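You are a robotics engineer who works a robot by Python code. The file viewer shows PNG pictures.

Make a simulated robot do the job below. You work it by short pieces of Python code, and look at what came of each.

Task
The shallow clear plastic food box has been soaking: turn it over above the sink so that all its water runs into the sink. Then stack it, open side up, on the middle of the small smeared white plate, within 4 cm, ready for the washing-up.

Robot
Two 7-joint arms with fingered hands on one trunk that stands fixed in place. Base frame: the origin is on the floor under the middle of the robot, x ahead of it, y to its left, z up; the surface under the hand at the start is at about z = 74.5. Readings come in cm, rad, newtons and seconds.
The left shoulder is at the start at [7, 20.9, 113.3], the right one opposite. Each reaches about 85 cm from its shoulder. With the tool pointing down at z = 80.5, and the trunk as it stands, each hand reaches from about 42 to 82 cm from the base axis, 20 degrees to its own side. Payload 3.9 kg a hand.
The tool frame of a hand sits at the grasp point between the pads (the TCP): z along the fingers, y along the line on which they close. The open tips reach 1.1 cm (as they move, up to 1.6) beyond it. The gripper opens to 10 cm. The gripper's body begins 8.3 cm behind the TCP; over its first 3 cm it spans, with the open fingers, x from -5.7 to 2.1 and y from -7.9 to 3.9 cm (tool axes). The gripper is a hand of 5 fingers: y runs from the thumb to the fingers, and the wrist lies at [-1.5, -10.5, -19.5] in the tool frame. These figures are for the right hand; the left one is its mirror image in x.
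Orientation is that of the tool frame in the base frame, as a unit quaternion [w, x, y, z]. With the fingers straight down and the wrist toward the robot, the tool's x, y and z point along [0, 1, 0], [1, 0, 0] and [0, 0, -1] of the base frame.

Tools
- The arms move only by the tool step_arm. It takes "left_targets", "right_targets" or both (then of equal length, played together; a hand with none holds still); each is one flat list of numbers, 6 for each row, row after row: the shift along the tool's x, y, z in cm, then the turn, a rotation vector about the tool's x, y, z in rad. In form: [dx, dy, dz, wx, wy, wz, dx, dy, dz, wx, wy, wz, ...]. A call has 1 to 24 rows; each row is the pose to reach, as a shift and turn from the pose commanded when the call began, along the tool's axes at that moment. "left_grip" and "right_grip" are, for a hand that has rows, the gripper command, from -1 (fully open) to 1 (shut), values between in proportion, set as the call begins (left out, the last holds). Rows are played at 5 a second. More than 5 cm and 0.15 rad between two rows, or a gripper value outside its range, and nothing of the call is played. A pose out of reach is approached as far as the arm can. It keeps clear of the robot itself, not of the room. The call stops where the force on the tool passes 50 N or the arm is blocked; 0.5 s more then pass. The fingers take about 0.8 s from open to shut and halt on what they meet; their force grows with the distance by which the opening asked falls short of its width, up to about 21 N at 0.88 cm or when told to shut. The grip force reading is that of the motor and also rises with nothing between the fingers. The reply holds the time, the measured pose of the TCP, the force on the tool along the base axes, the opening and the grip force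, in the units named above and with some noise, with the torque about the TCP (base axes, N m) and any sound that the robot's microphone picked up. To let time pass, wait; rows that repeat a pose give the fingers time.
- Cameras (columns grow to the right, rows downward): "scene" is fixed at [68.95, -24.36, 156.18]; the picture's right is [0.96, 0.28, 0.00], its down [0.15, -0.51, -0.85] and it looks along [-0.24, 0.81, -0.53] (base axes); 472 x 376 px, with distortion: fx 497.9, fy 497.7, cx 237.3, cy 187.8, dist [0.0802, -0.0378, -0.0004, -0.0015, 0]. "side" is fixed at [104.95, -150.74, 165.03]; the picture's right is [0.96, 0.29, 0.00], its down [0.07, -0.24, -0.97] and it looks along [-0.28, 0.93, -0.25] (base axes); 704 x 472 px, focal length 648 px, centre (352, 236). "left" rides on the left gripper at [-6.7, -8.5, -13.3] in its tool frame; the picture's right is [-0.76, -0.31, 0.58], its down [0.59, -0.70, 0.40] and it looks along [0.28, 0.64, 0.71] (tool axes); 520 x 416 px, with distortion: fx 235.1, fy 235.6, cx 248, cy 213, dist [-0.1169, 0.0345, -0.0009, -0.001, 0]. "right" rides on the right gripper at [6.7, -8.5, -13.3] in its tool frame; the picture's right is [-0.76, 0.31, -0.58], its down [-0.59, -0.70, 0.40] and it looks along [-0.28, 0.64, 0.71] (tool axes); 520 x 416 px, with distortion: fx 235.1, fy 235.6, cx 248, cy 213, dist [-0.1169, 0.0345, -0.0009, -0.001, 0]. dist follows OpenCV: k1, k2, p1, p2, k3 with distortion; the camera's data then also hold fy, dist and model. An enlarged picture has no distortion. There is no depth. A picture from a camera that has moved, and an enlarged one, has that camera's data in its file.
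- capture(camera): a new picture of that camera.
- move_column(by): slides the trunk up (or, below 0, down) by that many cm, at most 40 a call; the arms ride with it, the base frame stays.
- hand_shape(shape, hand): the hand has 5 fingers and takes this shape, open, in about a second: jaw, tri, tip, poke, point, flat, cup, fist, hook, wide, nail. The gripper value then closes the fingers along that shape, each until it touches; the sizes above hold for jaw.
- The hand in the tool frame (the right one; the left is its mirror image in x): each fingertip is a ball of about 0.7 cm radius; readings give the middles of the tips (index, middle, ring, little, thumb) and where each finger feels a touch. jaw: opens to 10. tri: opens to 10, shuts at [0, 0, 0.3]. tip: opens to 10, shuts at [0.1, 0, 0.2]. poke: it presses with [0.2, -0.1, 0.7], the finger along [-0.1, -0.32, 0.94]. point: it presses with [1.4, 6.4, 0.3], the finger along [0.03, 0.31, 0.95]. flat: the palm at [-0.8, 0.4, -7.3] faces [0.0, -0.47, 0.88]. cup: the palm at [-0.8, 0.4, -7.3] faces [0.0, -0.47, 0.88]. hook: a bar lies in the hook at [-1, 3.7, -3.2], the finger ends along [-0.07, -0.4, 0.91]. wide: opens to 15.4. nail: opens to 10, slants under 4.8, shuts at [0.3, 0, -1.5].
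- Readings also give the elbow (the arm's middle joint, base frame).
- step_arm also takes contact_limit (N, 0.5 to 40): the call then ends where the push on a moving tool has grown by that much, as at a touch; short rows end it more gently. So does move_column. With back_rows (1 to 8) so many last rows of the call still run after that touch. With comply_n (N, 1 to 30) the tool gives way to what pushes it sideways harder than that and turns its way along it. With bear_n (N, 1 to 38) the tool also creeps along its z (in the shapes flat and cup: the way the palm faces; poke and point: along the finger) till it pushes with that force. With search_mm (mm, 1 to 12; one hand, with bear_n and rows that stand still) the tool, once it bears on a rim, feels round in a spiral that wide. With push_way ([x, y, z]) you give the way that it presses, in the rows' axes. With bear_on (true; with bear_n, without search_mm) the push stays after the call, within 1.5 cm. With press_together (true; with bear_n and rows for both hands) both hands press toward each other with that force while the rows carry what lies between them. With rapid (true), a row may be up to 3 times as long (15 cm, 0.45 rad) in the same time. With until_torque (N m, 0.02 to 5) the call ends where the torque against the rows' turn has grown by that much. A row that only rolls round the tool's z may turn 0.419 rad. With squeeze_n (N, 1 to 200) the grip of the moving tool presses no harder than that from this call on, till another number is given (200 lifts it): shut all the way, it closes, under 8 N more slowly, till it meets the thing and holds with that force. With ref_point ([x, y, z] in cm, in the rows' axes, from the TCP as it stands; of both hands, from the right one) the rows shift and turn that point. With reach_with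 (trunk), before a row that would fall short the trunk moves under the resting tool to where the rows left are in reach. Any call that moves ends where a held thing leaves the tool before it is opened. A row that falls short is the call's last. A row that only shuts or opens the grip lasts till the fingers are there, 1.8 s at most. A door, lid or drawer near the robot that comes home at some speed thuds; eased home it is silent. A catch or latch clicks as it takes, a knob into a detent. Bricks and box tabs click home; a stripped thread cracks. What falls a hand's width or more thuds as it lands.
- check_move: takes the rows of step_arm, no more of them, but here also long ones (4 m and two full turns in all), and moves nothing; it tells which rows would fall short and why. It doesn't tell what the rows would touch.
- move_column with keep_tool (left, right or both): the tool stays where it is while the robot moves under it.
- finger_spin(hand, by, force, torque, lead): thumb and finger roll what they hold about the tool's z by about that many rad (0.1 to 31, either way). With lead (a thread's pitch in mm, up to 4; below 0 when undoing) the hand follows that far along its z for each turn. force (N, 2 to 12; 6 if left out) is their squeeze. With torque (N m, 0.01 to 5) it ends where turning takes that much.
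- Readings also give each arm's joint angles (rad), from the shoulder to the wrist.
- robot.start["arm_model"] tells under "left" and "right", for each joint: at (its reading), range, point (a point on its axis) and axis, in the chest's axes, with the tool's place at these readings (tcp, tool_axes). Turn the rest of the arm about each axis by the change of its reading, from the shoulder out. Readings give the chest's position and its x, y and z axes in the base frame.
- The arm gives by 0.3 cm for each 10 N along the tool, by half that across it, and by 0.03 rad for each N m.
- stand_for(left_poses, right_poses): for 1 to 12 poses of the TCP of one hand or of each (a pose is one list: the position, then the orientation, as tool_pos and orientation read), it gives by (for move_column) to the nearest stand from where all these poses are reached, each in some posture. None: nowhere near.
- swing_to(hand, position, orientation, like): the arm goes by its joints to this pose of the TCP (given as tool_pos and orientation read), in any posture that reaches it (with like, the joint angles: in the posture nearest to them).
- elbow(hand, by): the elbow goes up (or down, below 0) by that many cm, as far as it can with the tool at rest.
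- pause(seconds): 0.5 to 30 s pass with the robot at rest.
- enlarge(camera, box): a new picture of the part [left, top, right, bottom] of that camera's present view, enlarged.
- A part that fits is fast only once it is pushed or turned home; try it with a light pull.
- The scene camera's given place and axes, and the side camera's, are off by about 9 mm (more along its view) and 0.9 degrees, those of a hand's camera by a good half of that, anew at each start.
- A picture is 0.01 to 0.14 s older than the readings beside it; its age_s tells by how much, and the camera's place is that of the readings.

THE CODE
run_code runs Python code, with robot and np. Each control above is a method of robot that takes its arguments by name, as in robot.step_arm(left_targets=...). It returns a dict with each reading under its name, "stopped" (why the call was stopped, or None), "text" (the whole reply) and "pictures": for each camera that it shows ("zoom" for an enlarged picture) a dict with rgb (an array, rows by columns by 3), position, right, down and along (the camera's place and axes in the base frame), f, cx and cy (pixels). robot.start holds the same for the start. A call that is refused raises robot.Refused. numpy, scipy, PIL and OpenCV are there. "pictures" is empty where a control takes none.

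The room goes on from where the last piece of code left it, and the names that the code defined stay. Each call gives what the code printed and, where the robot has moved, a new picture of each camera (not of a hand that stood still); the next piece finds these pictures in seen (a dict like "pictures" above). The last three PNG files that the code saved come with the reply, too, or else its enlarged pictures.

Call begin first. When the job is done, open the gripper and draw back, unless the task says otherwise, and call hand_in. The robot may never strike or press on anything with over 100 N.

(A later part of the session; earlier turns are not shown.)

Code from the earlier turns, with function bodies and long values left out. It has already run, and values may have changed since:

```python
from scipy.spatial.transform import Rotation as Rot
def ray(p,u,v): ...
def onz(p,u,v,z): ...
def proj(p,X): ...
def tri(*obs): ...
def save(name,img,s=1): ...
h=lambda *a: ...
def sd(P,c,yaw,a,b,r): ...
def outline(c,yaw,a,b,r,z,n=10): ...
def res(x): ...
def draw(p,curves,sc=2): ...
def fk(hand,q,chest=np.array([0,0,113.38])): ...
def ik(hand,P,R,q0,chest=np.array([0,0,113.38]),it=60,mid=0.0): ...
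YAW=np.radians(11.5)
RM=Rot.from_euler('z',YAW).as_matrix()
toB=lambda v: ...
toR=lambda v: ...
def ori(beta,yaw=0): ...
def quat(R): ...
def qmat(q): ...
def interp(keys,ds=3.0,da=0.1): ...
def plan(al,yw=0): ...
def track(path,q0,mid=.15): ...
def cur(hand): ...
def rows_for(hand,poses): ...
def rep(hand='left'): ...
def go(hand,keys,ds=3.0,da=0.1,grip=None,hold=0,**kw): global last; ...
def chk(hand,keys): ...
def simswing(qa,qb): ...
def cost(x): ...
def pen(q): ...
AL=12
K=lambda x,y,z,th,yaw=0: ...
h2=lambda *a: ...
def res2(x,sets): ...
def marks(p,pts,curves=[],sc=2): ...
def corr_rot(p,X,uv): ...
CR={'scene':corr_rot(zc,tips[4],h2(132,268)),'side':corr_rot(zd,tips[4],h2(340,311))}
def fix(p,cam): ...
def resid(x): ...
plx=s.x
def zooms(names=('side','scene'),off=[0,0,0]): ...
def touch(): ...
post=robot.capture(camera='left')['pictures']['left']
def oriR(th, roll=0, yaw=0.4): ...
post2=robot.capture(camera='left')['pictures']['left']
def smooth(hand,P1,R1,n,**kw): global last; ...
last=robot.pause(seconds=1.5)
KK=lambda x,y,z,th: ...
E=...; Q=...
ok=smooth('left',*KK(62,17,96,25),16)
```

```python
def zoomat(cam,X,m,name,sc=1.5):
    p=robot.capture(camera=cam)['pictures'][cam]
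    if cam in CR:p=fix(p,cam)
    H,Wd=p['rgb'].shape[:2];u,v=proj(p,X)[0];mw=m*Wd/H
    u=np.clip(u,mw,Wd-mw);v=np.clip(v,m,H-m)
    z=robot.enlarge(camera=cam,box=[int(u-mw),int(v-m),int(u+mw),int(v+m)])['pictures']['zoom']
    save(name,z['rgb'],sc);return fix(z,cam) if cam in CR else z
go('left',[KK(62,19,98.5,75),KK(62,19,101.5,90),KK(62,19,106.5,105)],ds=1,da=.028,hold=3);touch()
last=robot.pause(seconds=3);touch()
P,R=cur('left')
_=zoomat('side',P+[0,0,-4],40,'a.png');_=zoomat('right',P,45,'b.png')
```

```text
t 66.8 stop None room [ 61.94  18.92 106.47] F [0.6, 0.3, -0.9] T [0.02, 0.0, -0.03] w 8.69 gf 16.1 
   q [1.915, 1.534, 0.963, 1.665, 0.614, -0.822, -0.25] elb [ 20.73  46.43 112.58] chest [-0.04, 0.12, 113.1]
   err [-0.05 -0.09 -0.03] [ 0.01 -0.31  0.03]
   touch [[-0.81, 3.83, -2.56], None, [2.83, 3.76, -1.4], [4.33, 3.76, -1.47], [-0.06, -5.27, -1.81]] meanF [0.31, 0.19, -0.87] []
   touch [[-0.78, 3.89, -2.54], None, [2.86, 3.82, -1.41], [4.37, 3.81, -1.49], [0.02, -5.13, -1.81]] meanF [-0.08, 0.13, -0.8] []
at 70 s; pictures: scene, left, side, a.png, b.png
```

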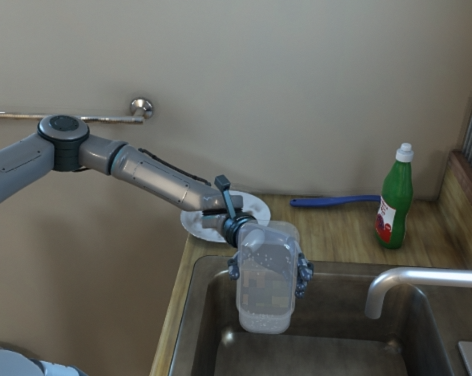

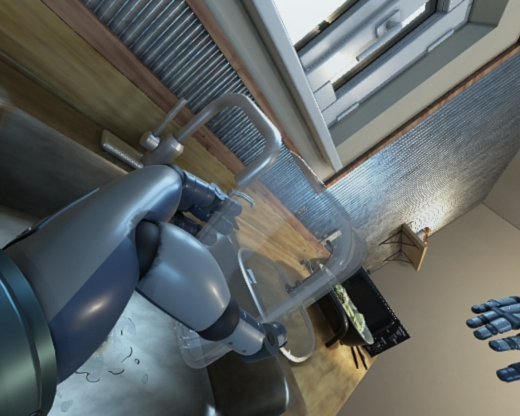

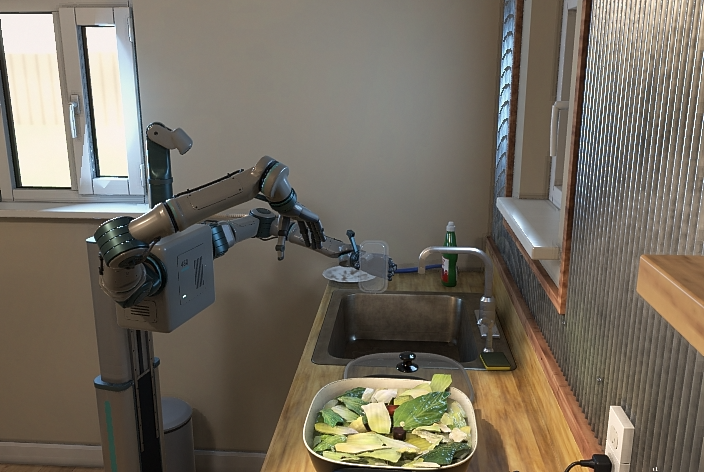

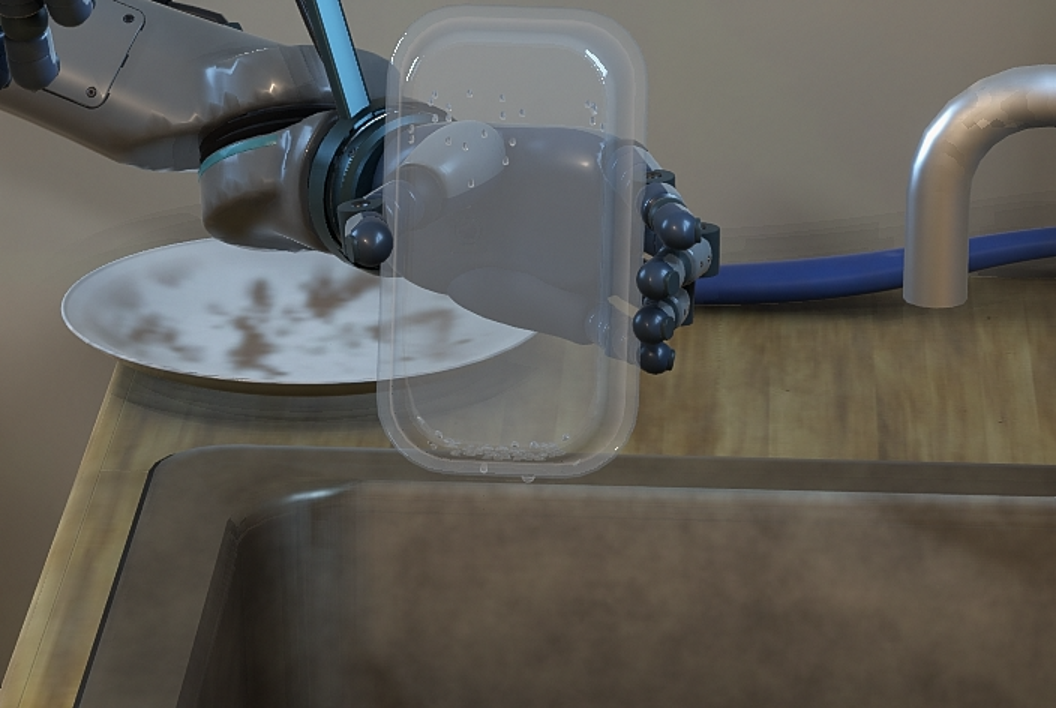

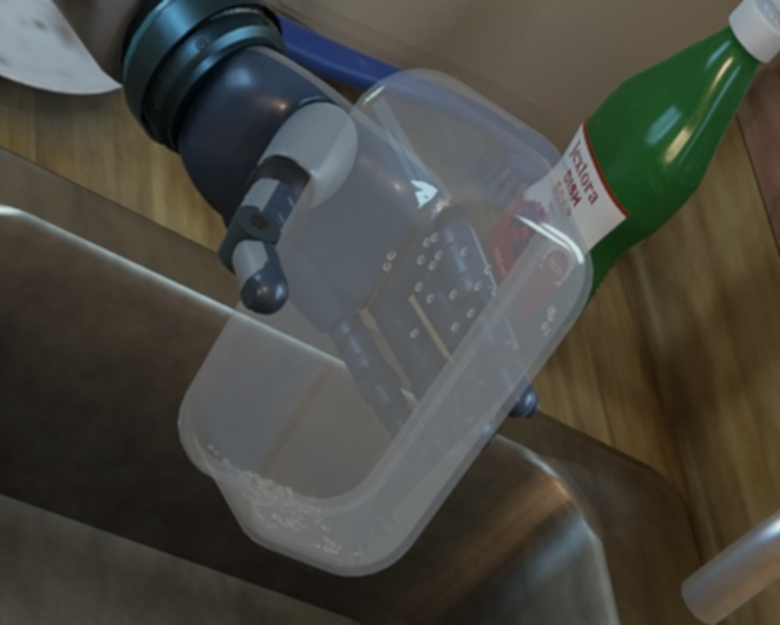

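```python
go('left',[KK(62,19,112,120),KK(62,20,116.5,135)],ds=1,da=.04,hold=2);touch()
last=robot.pause(seconds=6);touch()
P,R=cur('left');_=zoomat('side',P+[0,0,-3],40,'a.png')
if not last['stopped']:
    go('left',[KK(62,21,120,150),KK(62,22,124,178)],ds=1,da=.04,hold=2);touch()
    last=robot.pause(seconds=5);touch()
    P,R=cur('left');_=zoomat('side',P+[0,0,-3],40,'b.png');_=zoomat('scene',P,60,'c.png',2)
```

```text
t 73.2 stop None room [ 62.18  19.99 116.64] F [-0.1, -0.2, -1.1] T [0.03, 0.01, -0.01] w 8.69 gf 15.6 
   q [1.892, 1.501, 0.995, 1.719, 1.262, -1.0, -0.347] elb [ 21.55  45.9  112.98] chest [-0.05, 0.11, 113.1]
   err [0.18 0.03 0.14] [0.07 0.22 0.17]
   touch [[-0.89, 3.92, -2.59], None, [2.84, 3.83, -1.39], [4.25, 3.85, -1.43], [-0.05, -5.19, -1.8]] meanF [0.19, 0.11, -1.02] []
   touch [[-0.78, 3.81, -2.6], None, [2.8, 3.76, -1.35], [4.27, 3.85, -1.5], [-0.06, -5.25, -1.84]] meanF [0.09, -0.09, -0.73] []
t 83.8 stop None room [ 61.96  22.01 123.84] F [0.1, 0.5, 0.2] T [0.0, -0.03, 0.01] w 8.69 gf 16.3 
   q [1.754, 1.33, 1.114, 1.84, 2.206, -1.496, -0.367] elb [ 25.71  43.7  113.63] chest [-0.04, 0.12, 113.1]
   err [-0.04  0.   -0.16] [-0.08 -0.09 -0.14]
   touch [[-0.82, 3.85, -2.56], None, [2.84, 3.79, -1.37], [4.27, 3.76, -1.51], [0.09, -5.2, -1.75]] meanF [-0.36, 0.15, -0.8] []
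   touch [[-0.81, 3.89, -2.63], None, [2.82, 3.79, -1.35], [4.25, 3.82, -1.51], [0.01, -5.22, -1.84]] meanF [-0.11, 0.05, -0.74] []
at 89 s; pictures: scene, left, side, a.png, b.png, c.png
```

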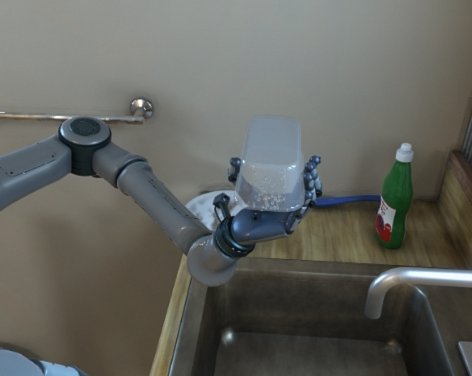

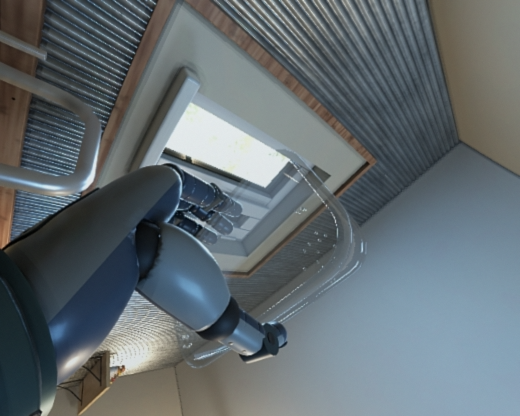

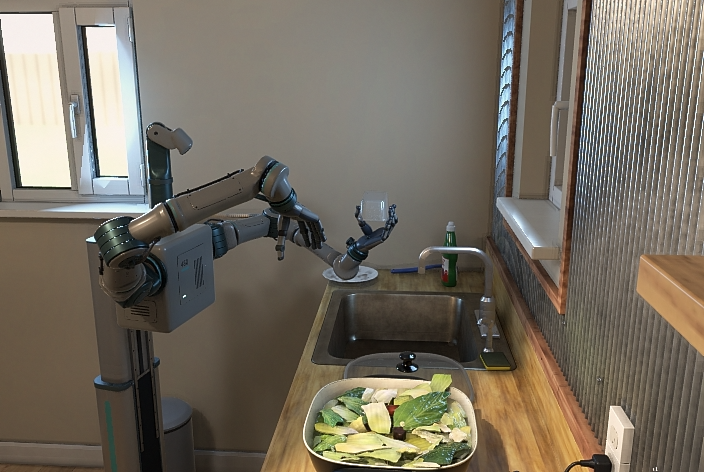

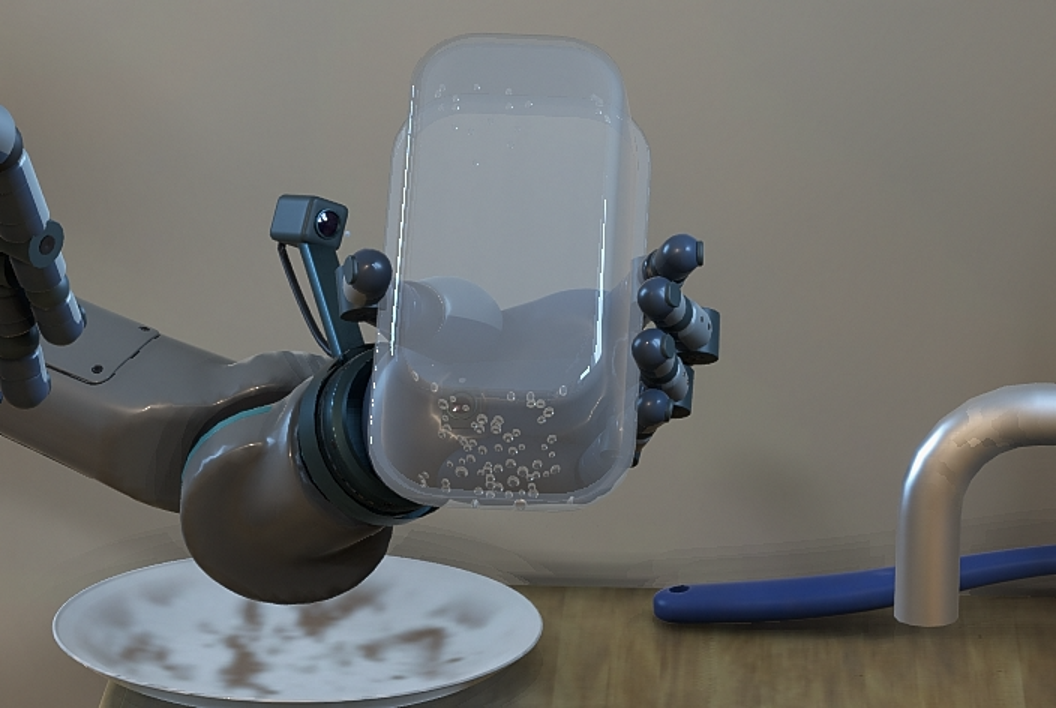

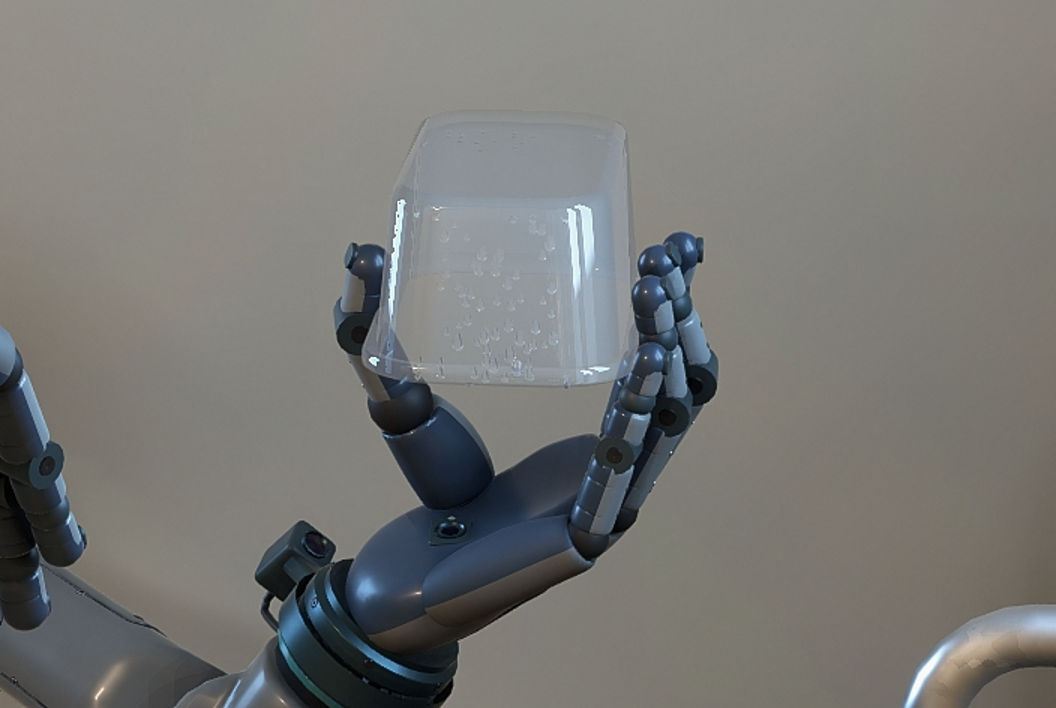

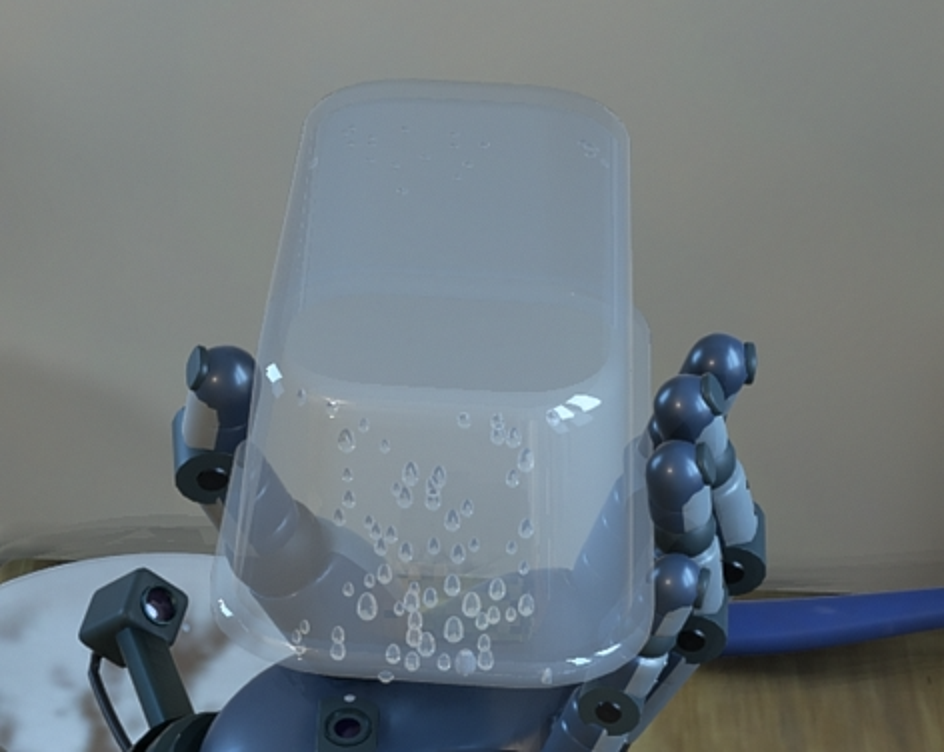

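```python
last=robot.pause(seconds=15);touch()
P,R=cur('left');_=zoomat('scene',P,60,'a.png',1.5)
go('left',[KK(62,21,120,150),KK(62,20,116.5,135)],ds=1.5,da=.06,hold=1)
last=robot.pause(seconds=4)
go('left',[KK(62,19,112,120),KK(62,19,106.5,105),KK(62,19,103,90),KK(62,20,102,45),KK(62,22,102,0)],ds=1.5,da=.07,hold=4);touch()
P,R=cur('left');_=zoomat('scene',P,60,'b.png',1.5);_=zoomat('side',P,35,'c.png',1.5)
```

```text
touch [[-0.81, 3.93, -2.6], None, [2.82, 3.79, -1.4], [4.25, 3.86, -1.45], [0.1, -5.19, -1.8]] meanF [-0.02, 0.0, -0.72] []
t 107.3 stop None room [ 62.    20.09 116.62] F [0.1, -0.9, -1.4] T [0.02, 0.01, 0.01] w 8.67 gf 16.0 
   q [1.916, 1.504, 0.97, 1.716, 1.257, -1.009, -0.34] elb [ 21.16  45.94 113.19] chest [-0.05, 0.12, 113.1]
   err [-0.02  0.09  0.12] [ 0.31 -0.04  0.03]
t 120.0 stop None room [ 62.08  22.   102.02] F [-0.1, -0.1, -1.3] T [0.0, 0.0, -0.02] w 8.66 gf 15.7 
   q [2.34, 1.15, 0.92, 1.857, -1.405, -1.541, 1.281] elb [ 27.06  41.36 121.73] chest [-0.04, 0.12, 113.1]
   err [0.08 0.02 0.02] [ 0.28 -0.32  0.29]
   touch [[-0.82, 3.87, -2.52], None, [2.77, 3.92, -1.45], None, [0.15, -5.06, -1.21]] meanF [0.14, 0.12, -0.73] []
at 120 s; pictures: scene, left, side, a.png, b.png, c.png
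```

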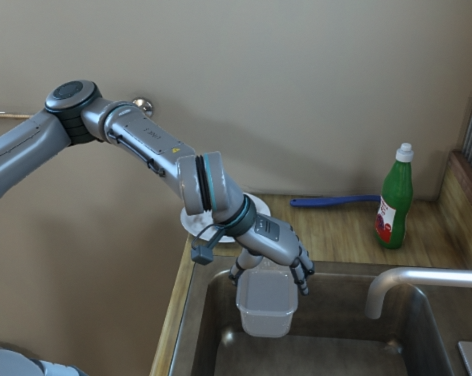

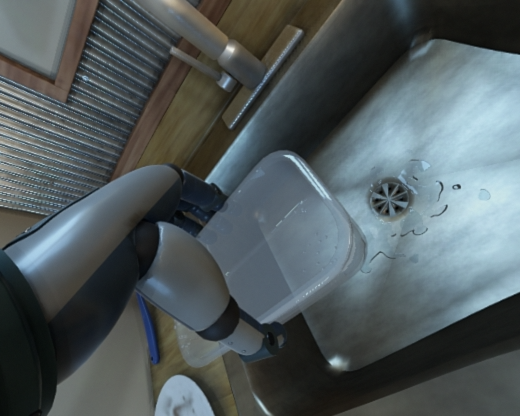

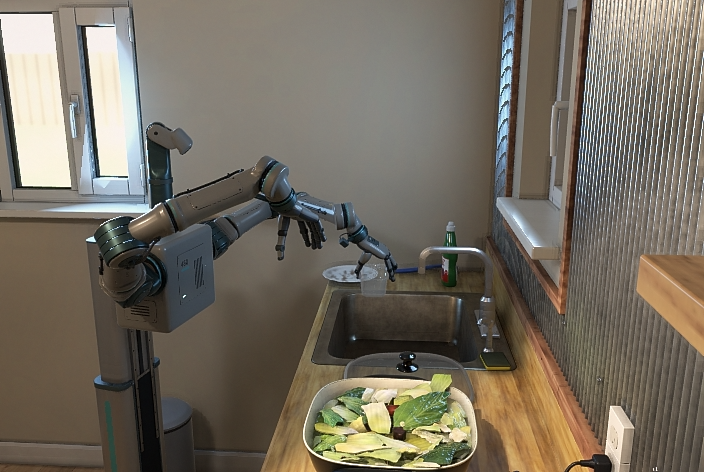

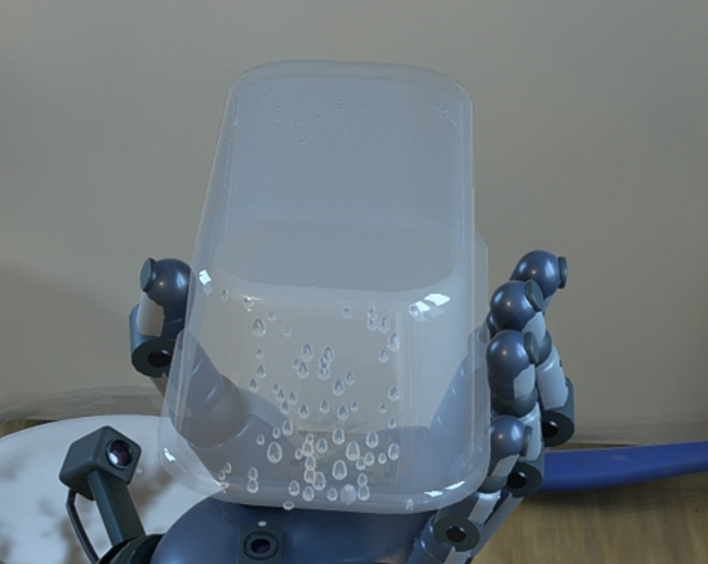

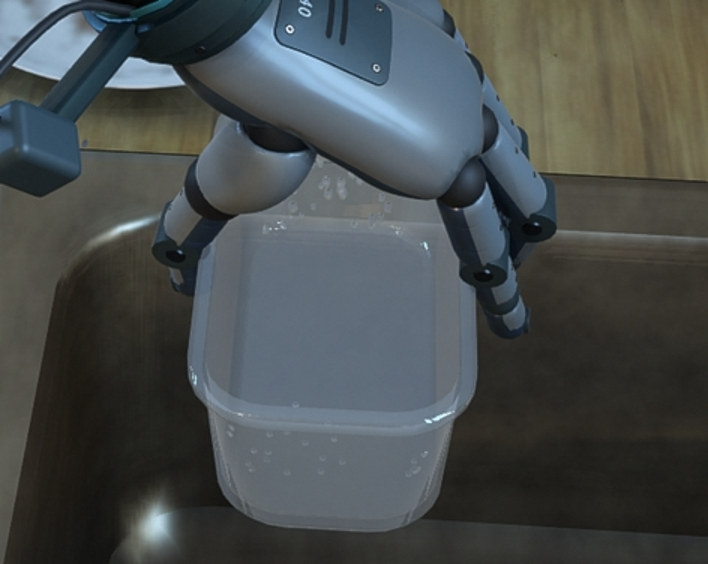

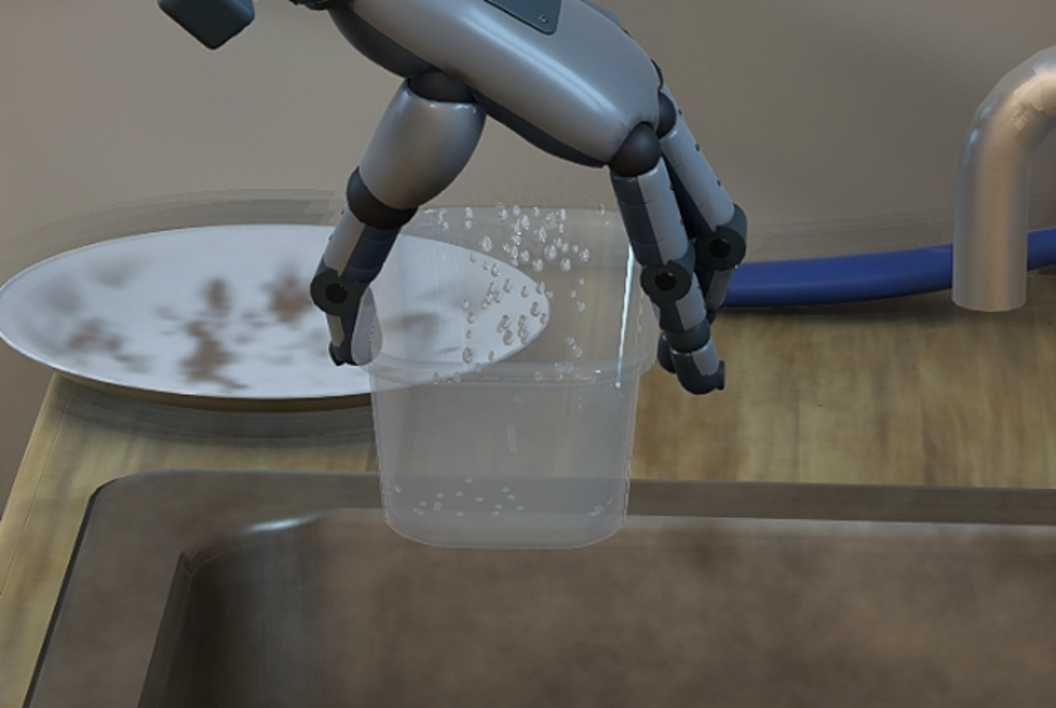

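```python
P,R=cur('left')
za=zoomat('scene',P+[0,0,-1],50,'a.png',1);zb=zoomat('side',P+[0,0,-1],30,'b.png',1);zcc=zoomat('right',P,35,'c.png',1)
zle=robot.capture(camera='left')['pictures']['left']
def boxcurves(C,Rb):
    rimc=outline([0,0],0,4.55,8.3,2.4,0);base=outline([0,0],0,3.6,7.2,2.1,-5.9)
    return [(rimc@Rb.T+C,(255,0,0)),(base@Rb.T+C,(0,255,0))]
Cb=toB([61.4,22.3,104.0]);Rb=RM
cv=boxcurves(Cb,Rb)
save('a.png',np.hstack([draw(za,cv,2)[:752],draw(zb,cv,2)[100:852,250:1150]]));save('b.png',draw(zcc,cv,2));save('c.png',draw(zle,cv,2))
last=robot.pause(seconds=0.5);touch()
```

```text
touch [[-0.81, 3.91, -2.44], None, [2.86, 3.88, -1.49], None, [0.11, -5.1, -1.15]] meanF [-0.29, 0.34, -0.42] []
at 121 s; pictures: scene, side, a.png, b.png, c.png
```

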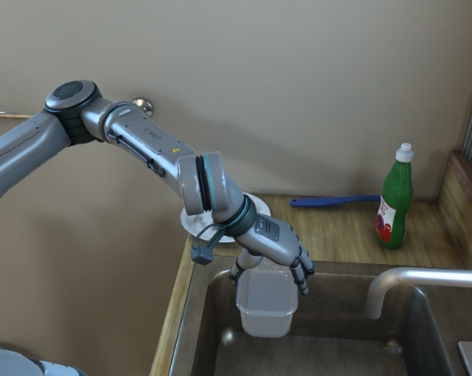

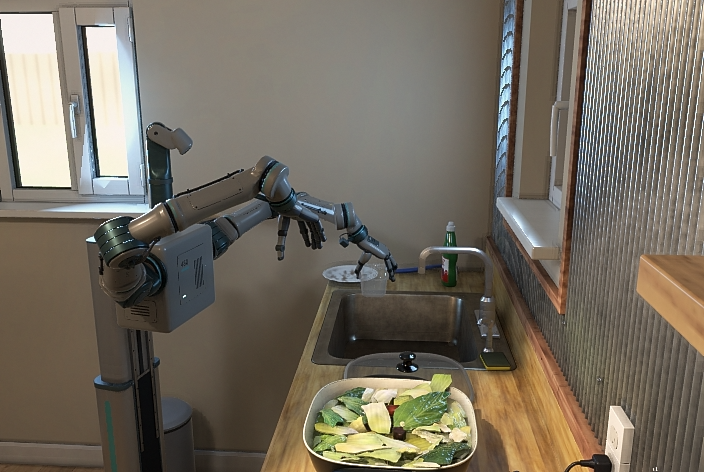

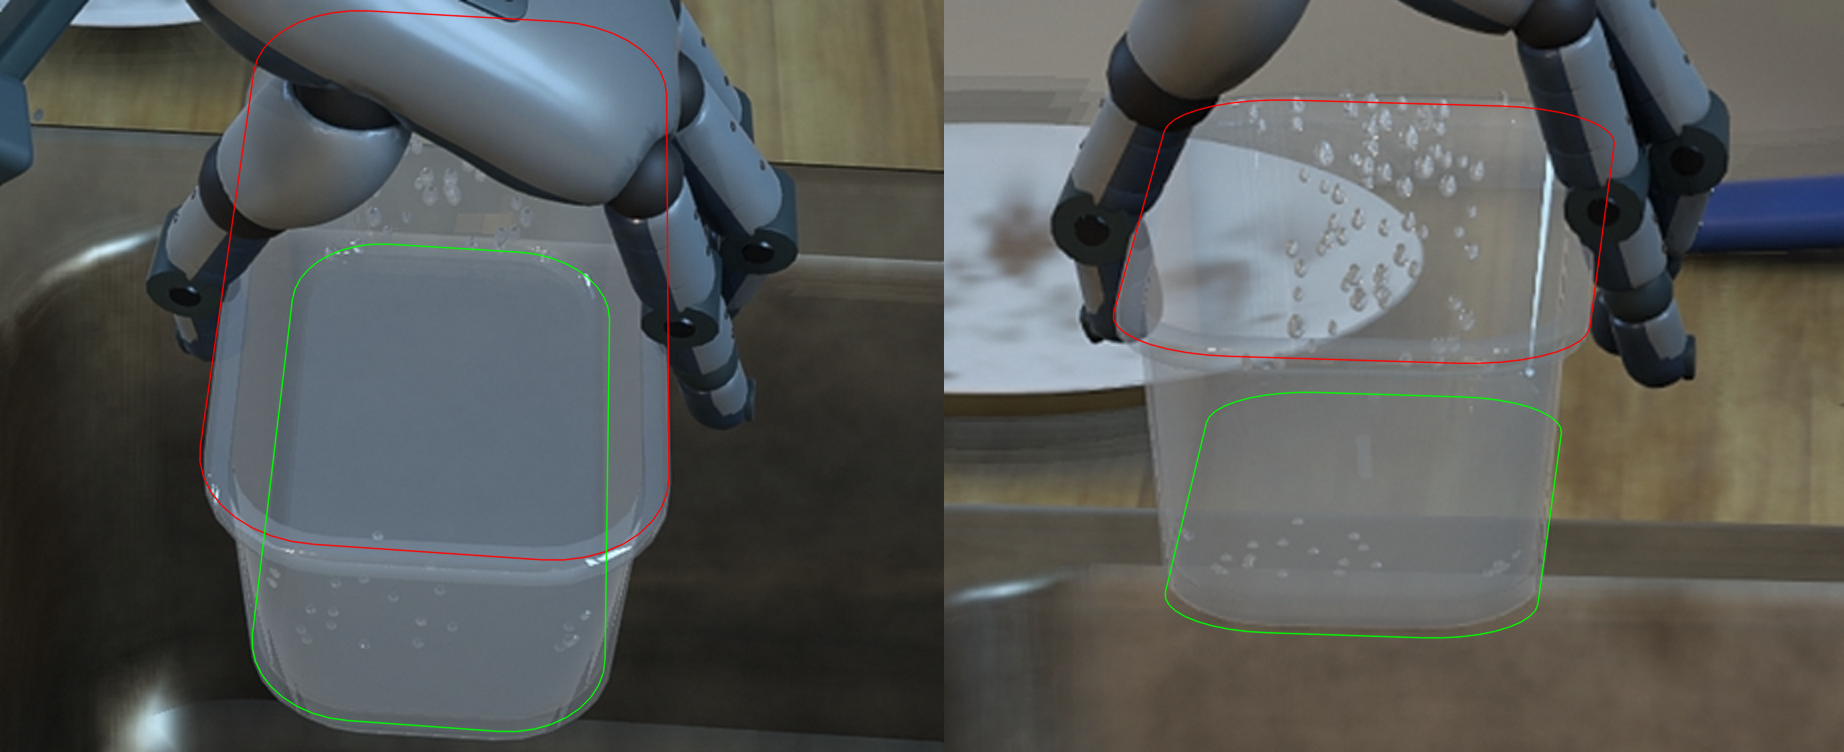

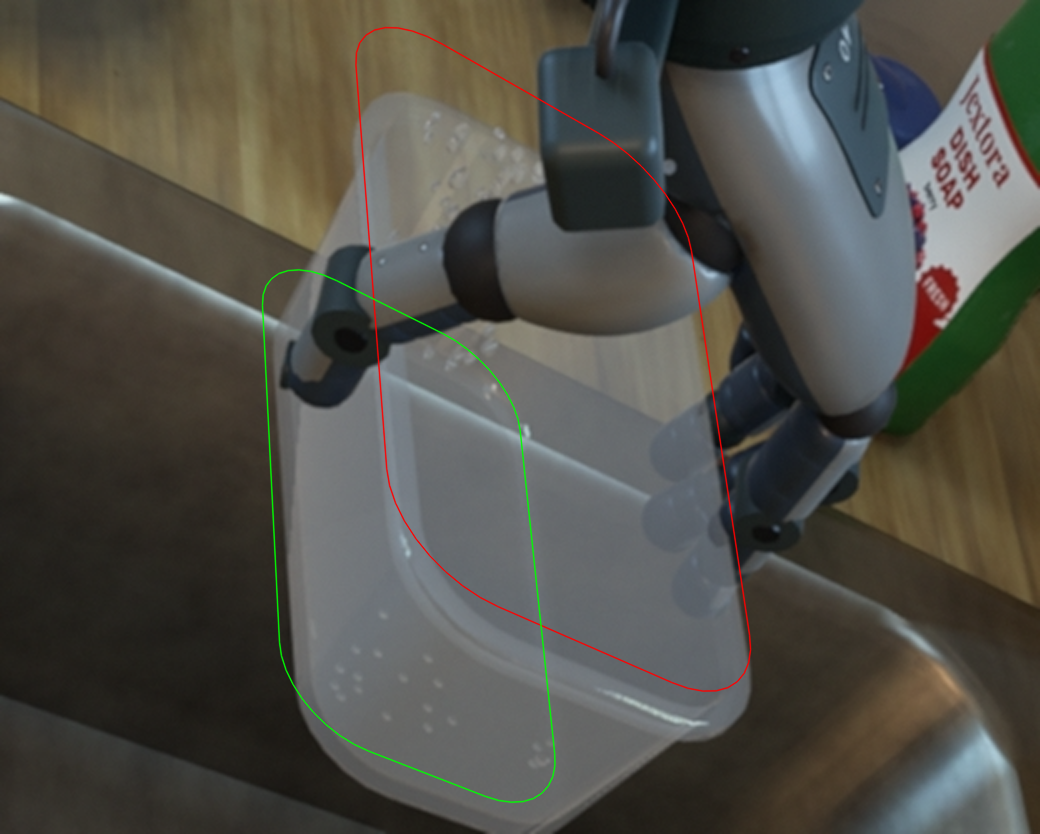

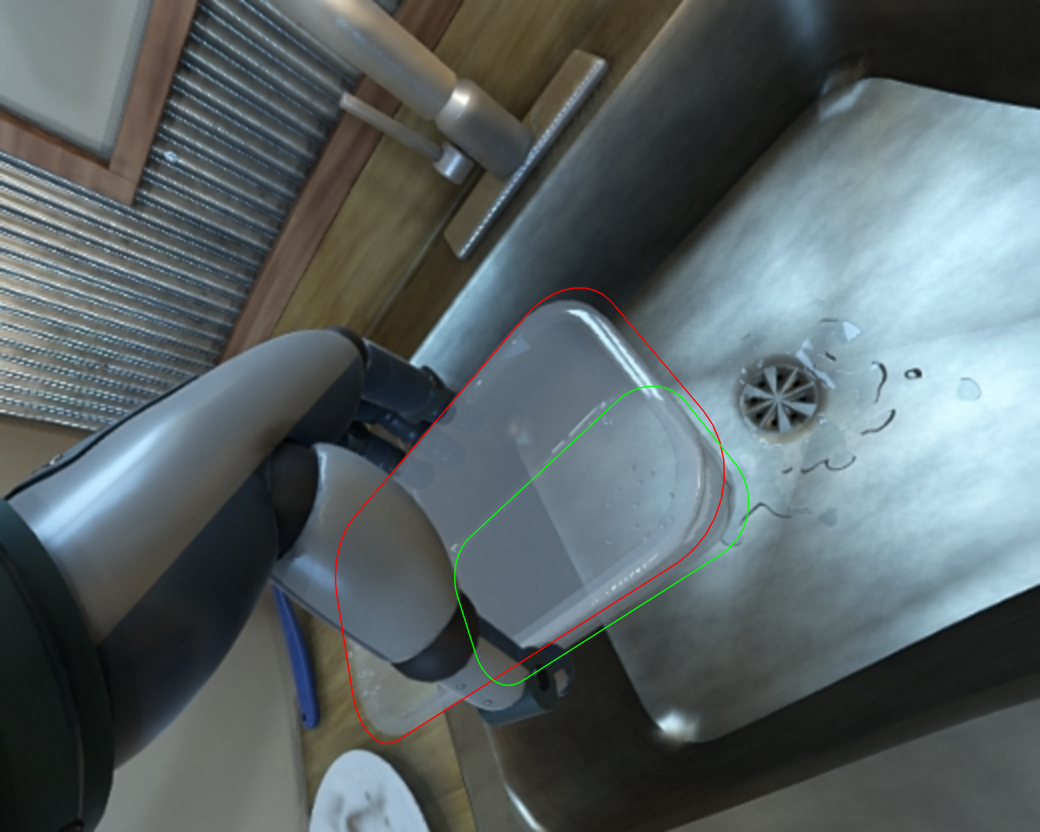

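```python
chk('left',[KK(54,42,103,0),KK(51.3,53.2,102,0),KK(51.3,53.2,95.5,0)])
ok=smooth('left',toB([54,41,103]),oriR(0,4),16);touch()
pv1=robot.capture(camera='left')['pictures']['left']
if ok: ok=smooth('left',toB([51.4,52.5,102]),oriR(0,4),14);touch()
pv2=robot.capture(camera='left')['pictures']['left']
circ=lambda c,r:np.array([[c[0]+r*np.cos(t),c[1]+r*np.sin(t),c[2]] for t in np.linspace(0,2*np.pi,60)])
save('a.png',draw(pv1,[(circ(plx[:3],plx[3]),(255,0,0))]));save('b.png',draw(pv2,[(circ(plx[:3],plx[3]),(255,0,0))]))
```

```text
every row is in reach
left fingertips at the last pose, as now bent (base frame): [[44.9, 62.9, 95.0], [43.9, 64.5, 95.1], [43.5, 65.9, 95.7], [44.0, 67.2, 98.0], [34.5, 61.5, 95.6]]
t 124.0 stop None room [ 54.02  41.13 102.9 ] F [0.4, -0.3, -1.0] T [-0.03, 0.02, 0.01] w 8.66 gf 15.9 
   q [2.499, 1.796, 1.051, 1.941, -1.389, -1.84, 0.824] elb [ 15.49  47.28 108.91] chest [-0.06, 0.12, 113.12]
   err [-0.    0.13 -0.1 ] [-0.28  0.39 -0.24]
   touch [[-0.79, 3.9, -2.53], None, [2.76, 3.89, -1.49], None, [-0.04, -5.15, -1.2]] meanF None []
t 127.1 stop None room [ 51.47  52.32 102.02] F [0.5, -0.3, -1.0] T [-0.01, 0.0, 0.02] w 8.65 gf 15.8 
   q [2.529, 1.95, 1.15, 1.752, -1.419, -1.84, 0.475] elb [ 12.84  46.79 105.57] chest [-0.04, 0.12, 113.12]
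   err [ 0.11 -0.16  0.02] [-0.    0.16 -0.03]
   touch [[-0.83, 3.84, -2.51], None, [2.82, 3.8, -1.51], None, [0.1, -5.03, -1.17]] meanF None []
at 127 s; pictures: scene, left, side, a.png, b.png
```

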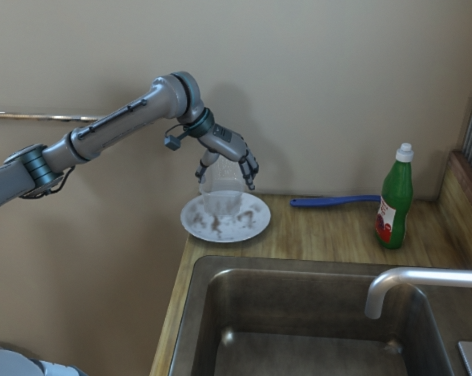

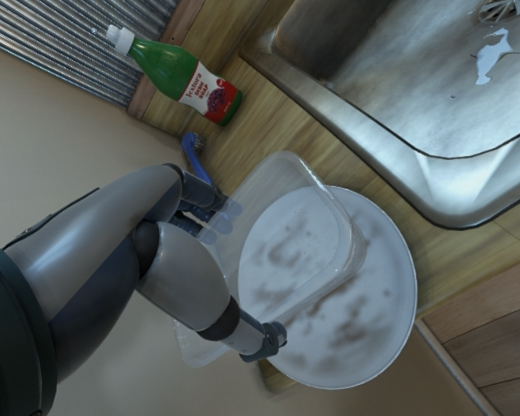

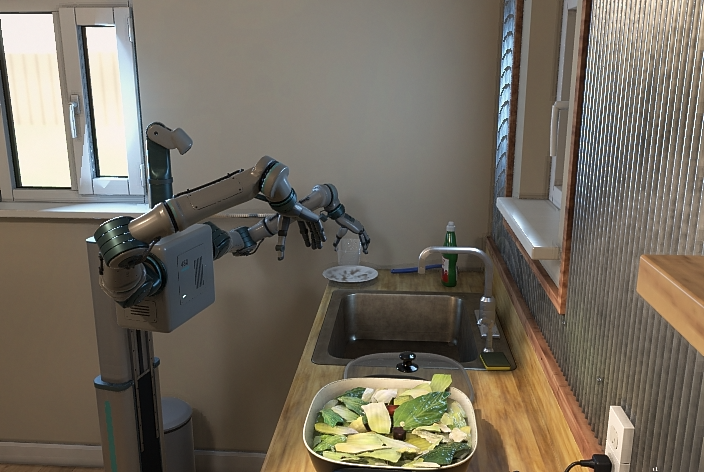

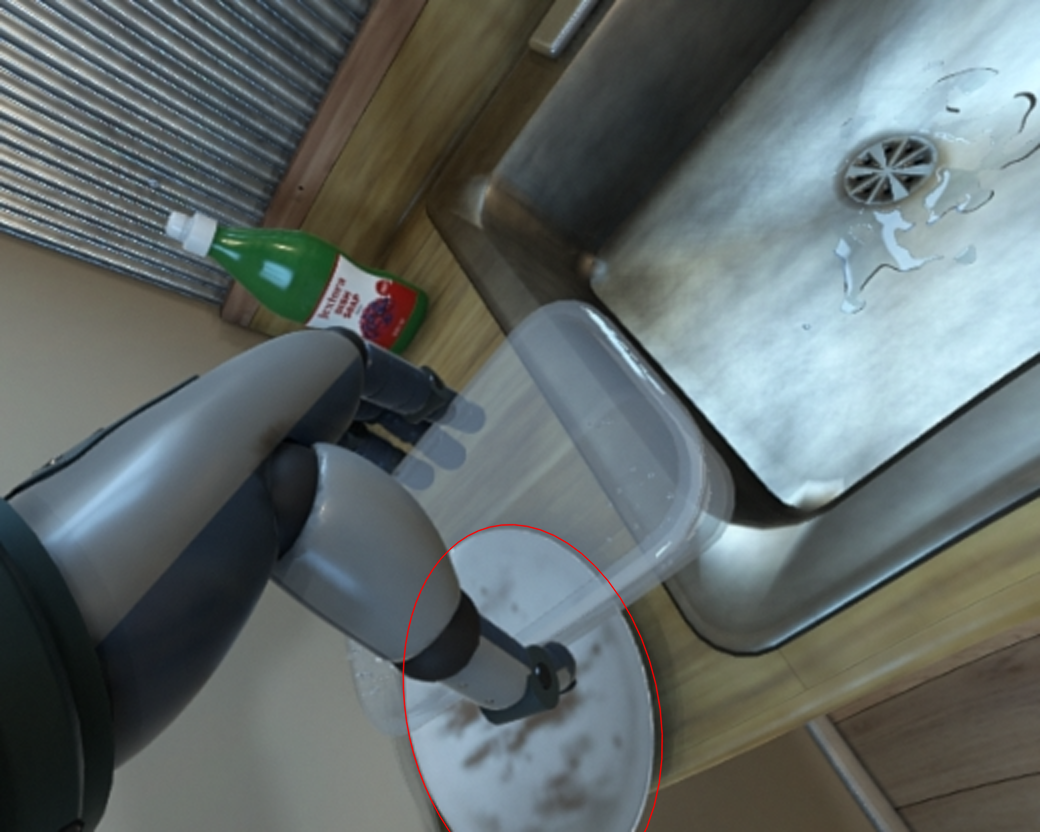

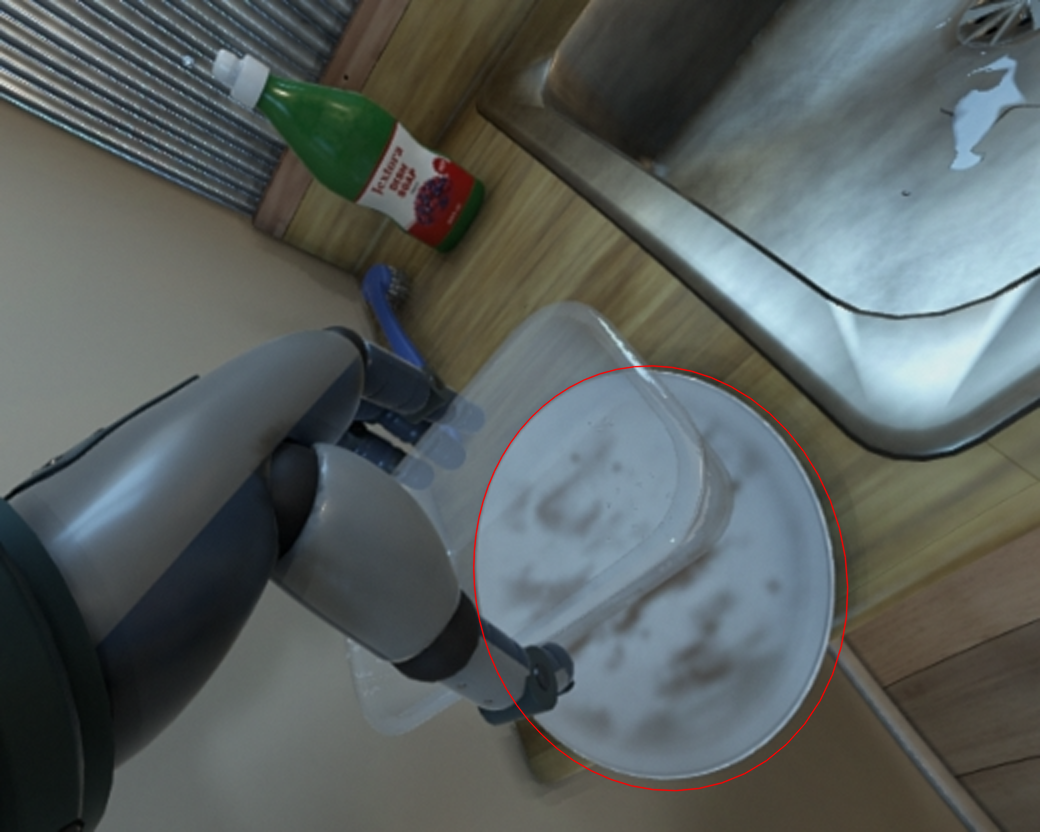

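```python
ok=smooth('left',toB([51.5,53.25,98.5]),oriR(0,4),8)
go('left',[(toB([51.5,53.25,94.8]),oriR(0,4))],ds=.2,contact_limit=2.0)
last=robot.pause(seconds=1);rep();touch()
P,R=cur('left');_=zoomat('scene',P,45,'a.png',2);_=zoomat('side',P,26,'b.png',1.5)
```

```text
t 129.0 stop None room [51.54 53.43 98.59] F [-0.3, -0.1, -0.6] T [-0.02, 0.0, -0.02] w 8.67 gf 16.3 
   q [2.517, 2.011, 1.103, 1.751, -1.501, -1.728, 0.394] elb [ 12.01  46.83 104.5 ] chest [-0.04, 0.12, 113.12]
   err [0.   0.18 0.09] [ 0.28 -0.23 -0.01]
t: 132.5
left_tool_pos: [39.82, 62.44, 96.06]
left_orientation: [-0.102, 0.629, 0.77, 0.042]
left_contact_force: [0.4, 0.8, -0.3]
left_torque: [-0.03, 0.0, 0.0]
left_grip_width: 8.67
left_grip_force: 16.3
left_shape: wide
left_fingertips: [[-0.64, 5.11, 0.03], [1.14, 4.52, 0.39], [2.8, 4.36, 0.09], [4.3, 5.12, -1.87], [0.1, -5.29, 0.22]]
left_touch: [[-0.84, 3.92, -2.54], -, [2.83, 3.89, -1.5], -, [0.06, -5.08, -1.18]]
left_joint angles: [2.519, 2.053, 1.058, 1.765, -1.553, -1.667, 0.367]
left_elbow: [1.46, 47.43, 103.22]
right_tool_pos: [47.95, -10.16, 122.12]
right_orientation: [0.001, 0.147, 0.989, 0.002]
right_contact_force: [0.1, 0.2, -0.2]
right_torque: [0.0, -0.02, -0.01]
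right_grip_width: 9.98
right_grip_force: 0.0
right_shape: jaw
right_fingertips: [[0.55, 5.49, 0.04], [-1.09, 5.71, 0.38], [-2.78, 5.73, -0.02], [-4.34, 5.34, -2.13], [-0.05, -5.81, 0.32]]
right_joint angles: [2.477, 0.813, 1.194, 1.567, -0.175, -1.574, -0.066]
right_elbow: [21.36, -39.86, 129.5]
left joints allow a turn about the tool's z of: [4.189, -1.745]
trunk travel left (down, up): [-77.3, 6.7]
chest position: [-0.06, 0.11, 113.08]
chest axes: [[1.0, 0.0, 0.0001], [0.0, 1.0, 0.0], [-0.0001, 0.0, 1.0]]
stopped in row 15 (left hand): the force on the tool changed by as much as was asked; the commanded pose now lies on the row's line, as far along as the tool got
t 132.5 stop stopped in row 15 (left hand): the force on the tool changed by as much as was asked; the commanded pose now lies on the row's line, as far along as the tool got room [51.47 53.25 96.06] F [0.4, 0.8, -0.3] T [-0.03, 0.0, 0.0] w 8.67 gf 16.3 
   q [2.519, 2.053, 1.058, 1.765, -1.553, -1.667, 0.367] elb [ 10.89  46.19 103.22] chest [-0.06, 0.11, 113.08]
   err [-0.03 -0.01  1.26] [ 0.2  -0.32 -0.01]
t 133.5 stop None room [51.47 53.26 96.06] F [-0.2, 0.3, 0.4] T [-0.05, 0.0, 0.0] w 8.67 gf 15.8 
   q [2.519, 2.053, 1.056, 1.765, -1.555, -1.665, 0.365] elb [ 10.89  46.19 103.22] chest [-0.06, 0.11, 113.08]
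   touch [[-0.87, 3.86, -2.54], None, [2.73, 3.9, -1.55], None, [0.18, -5.08, -1.27]] meanF [-0.12, 0.15, 0.48] []
at 134 s; pictures: scene, left, side, a.png, b.png
```

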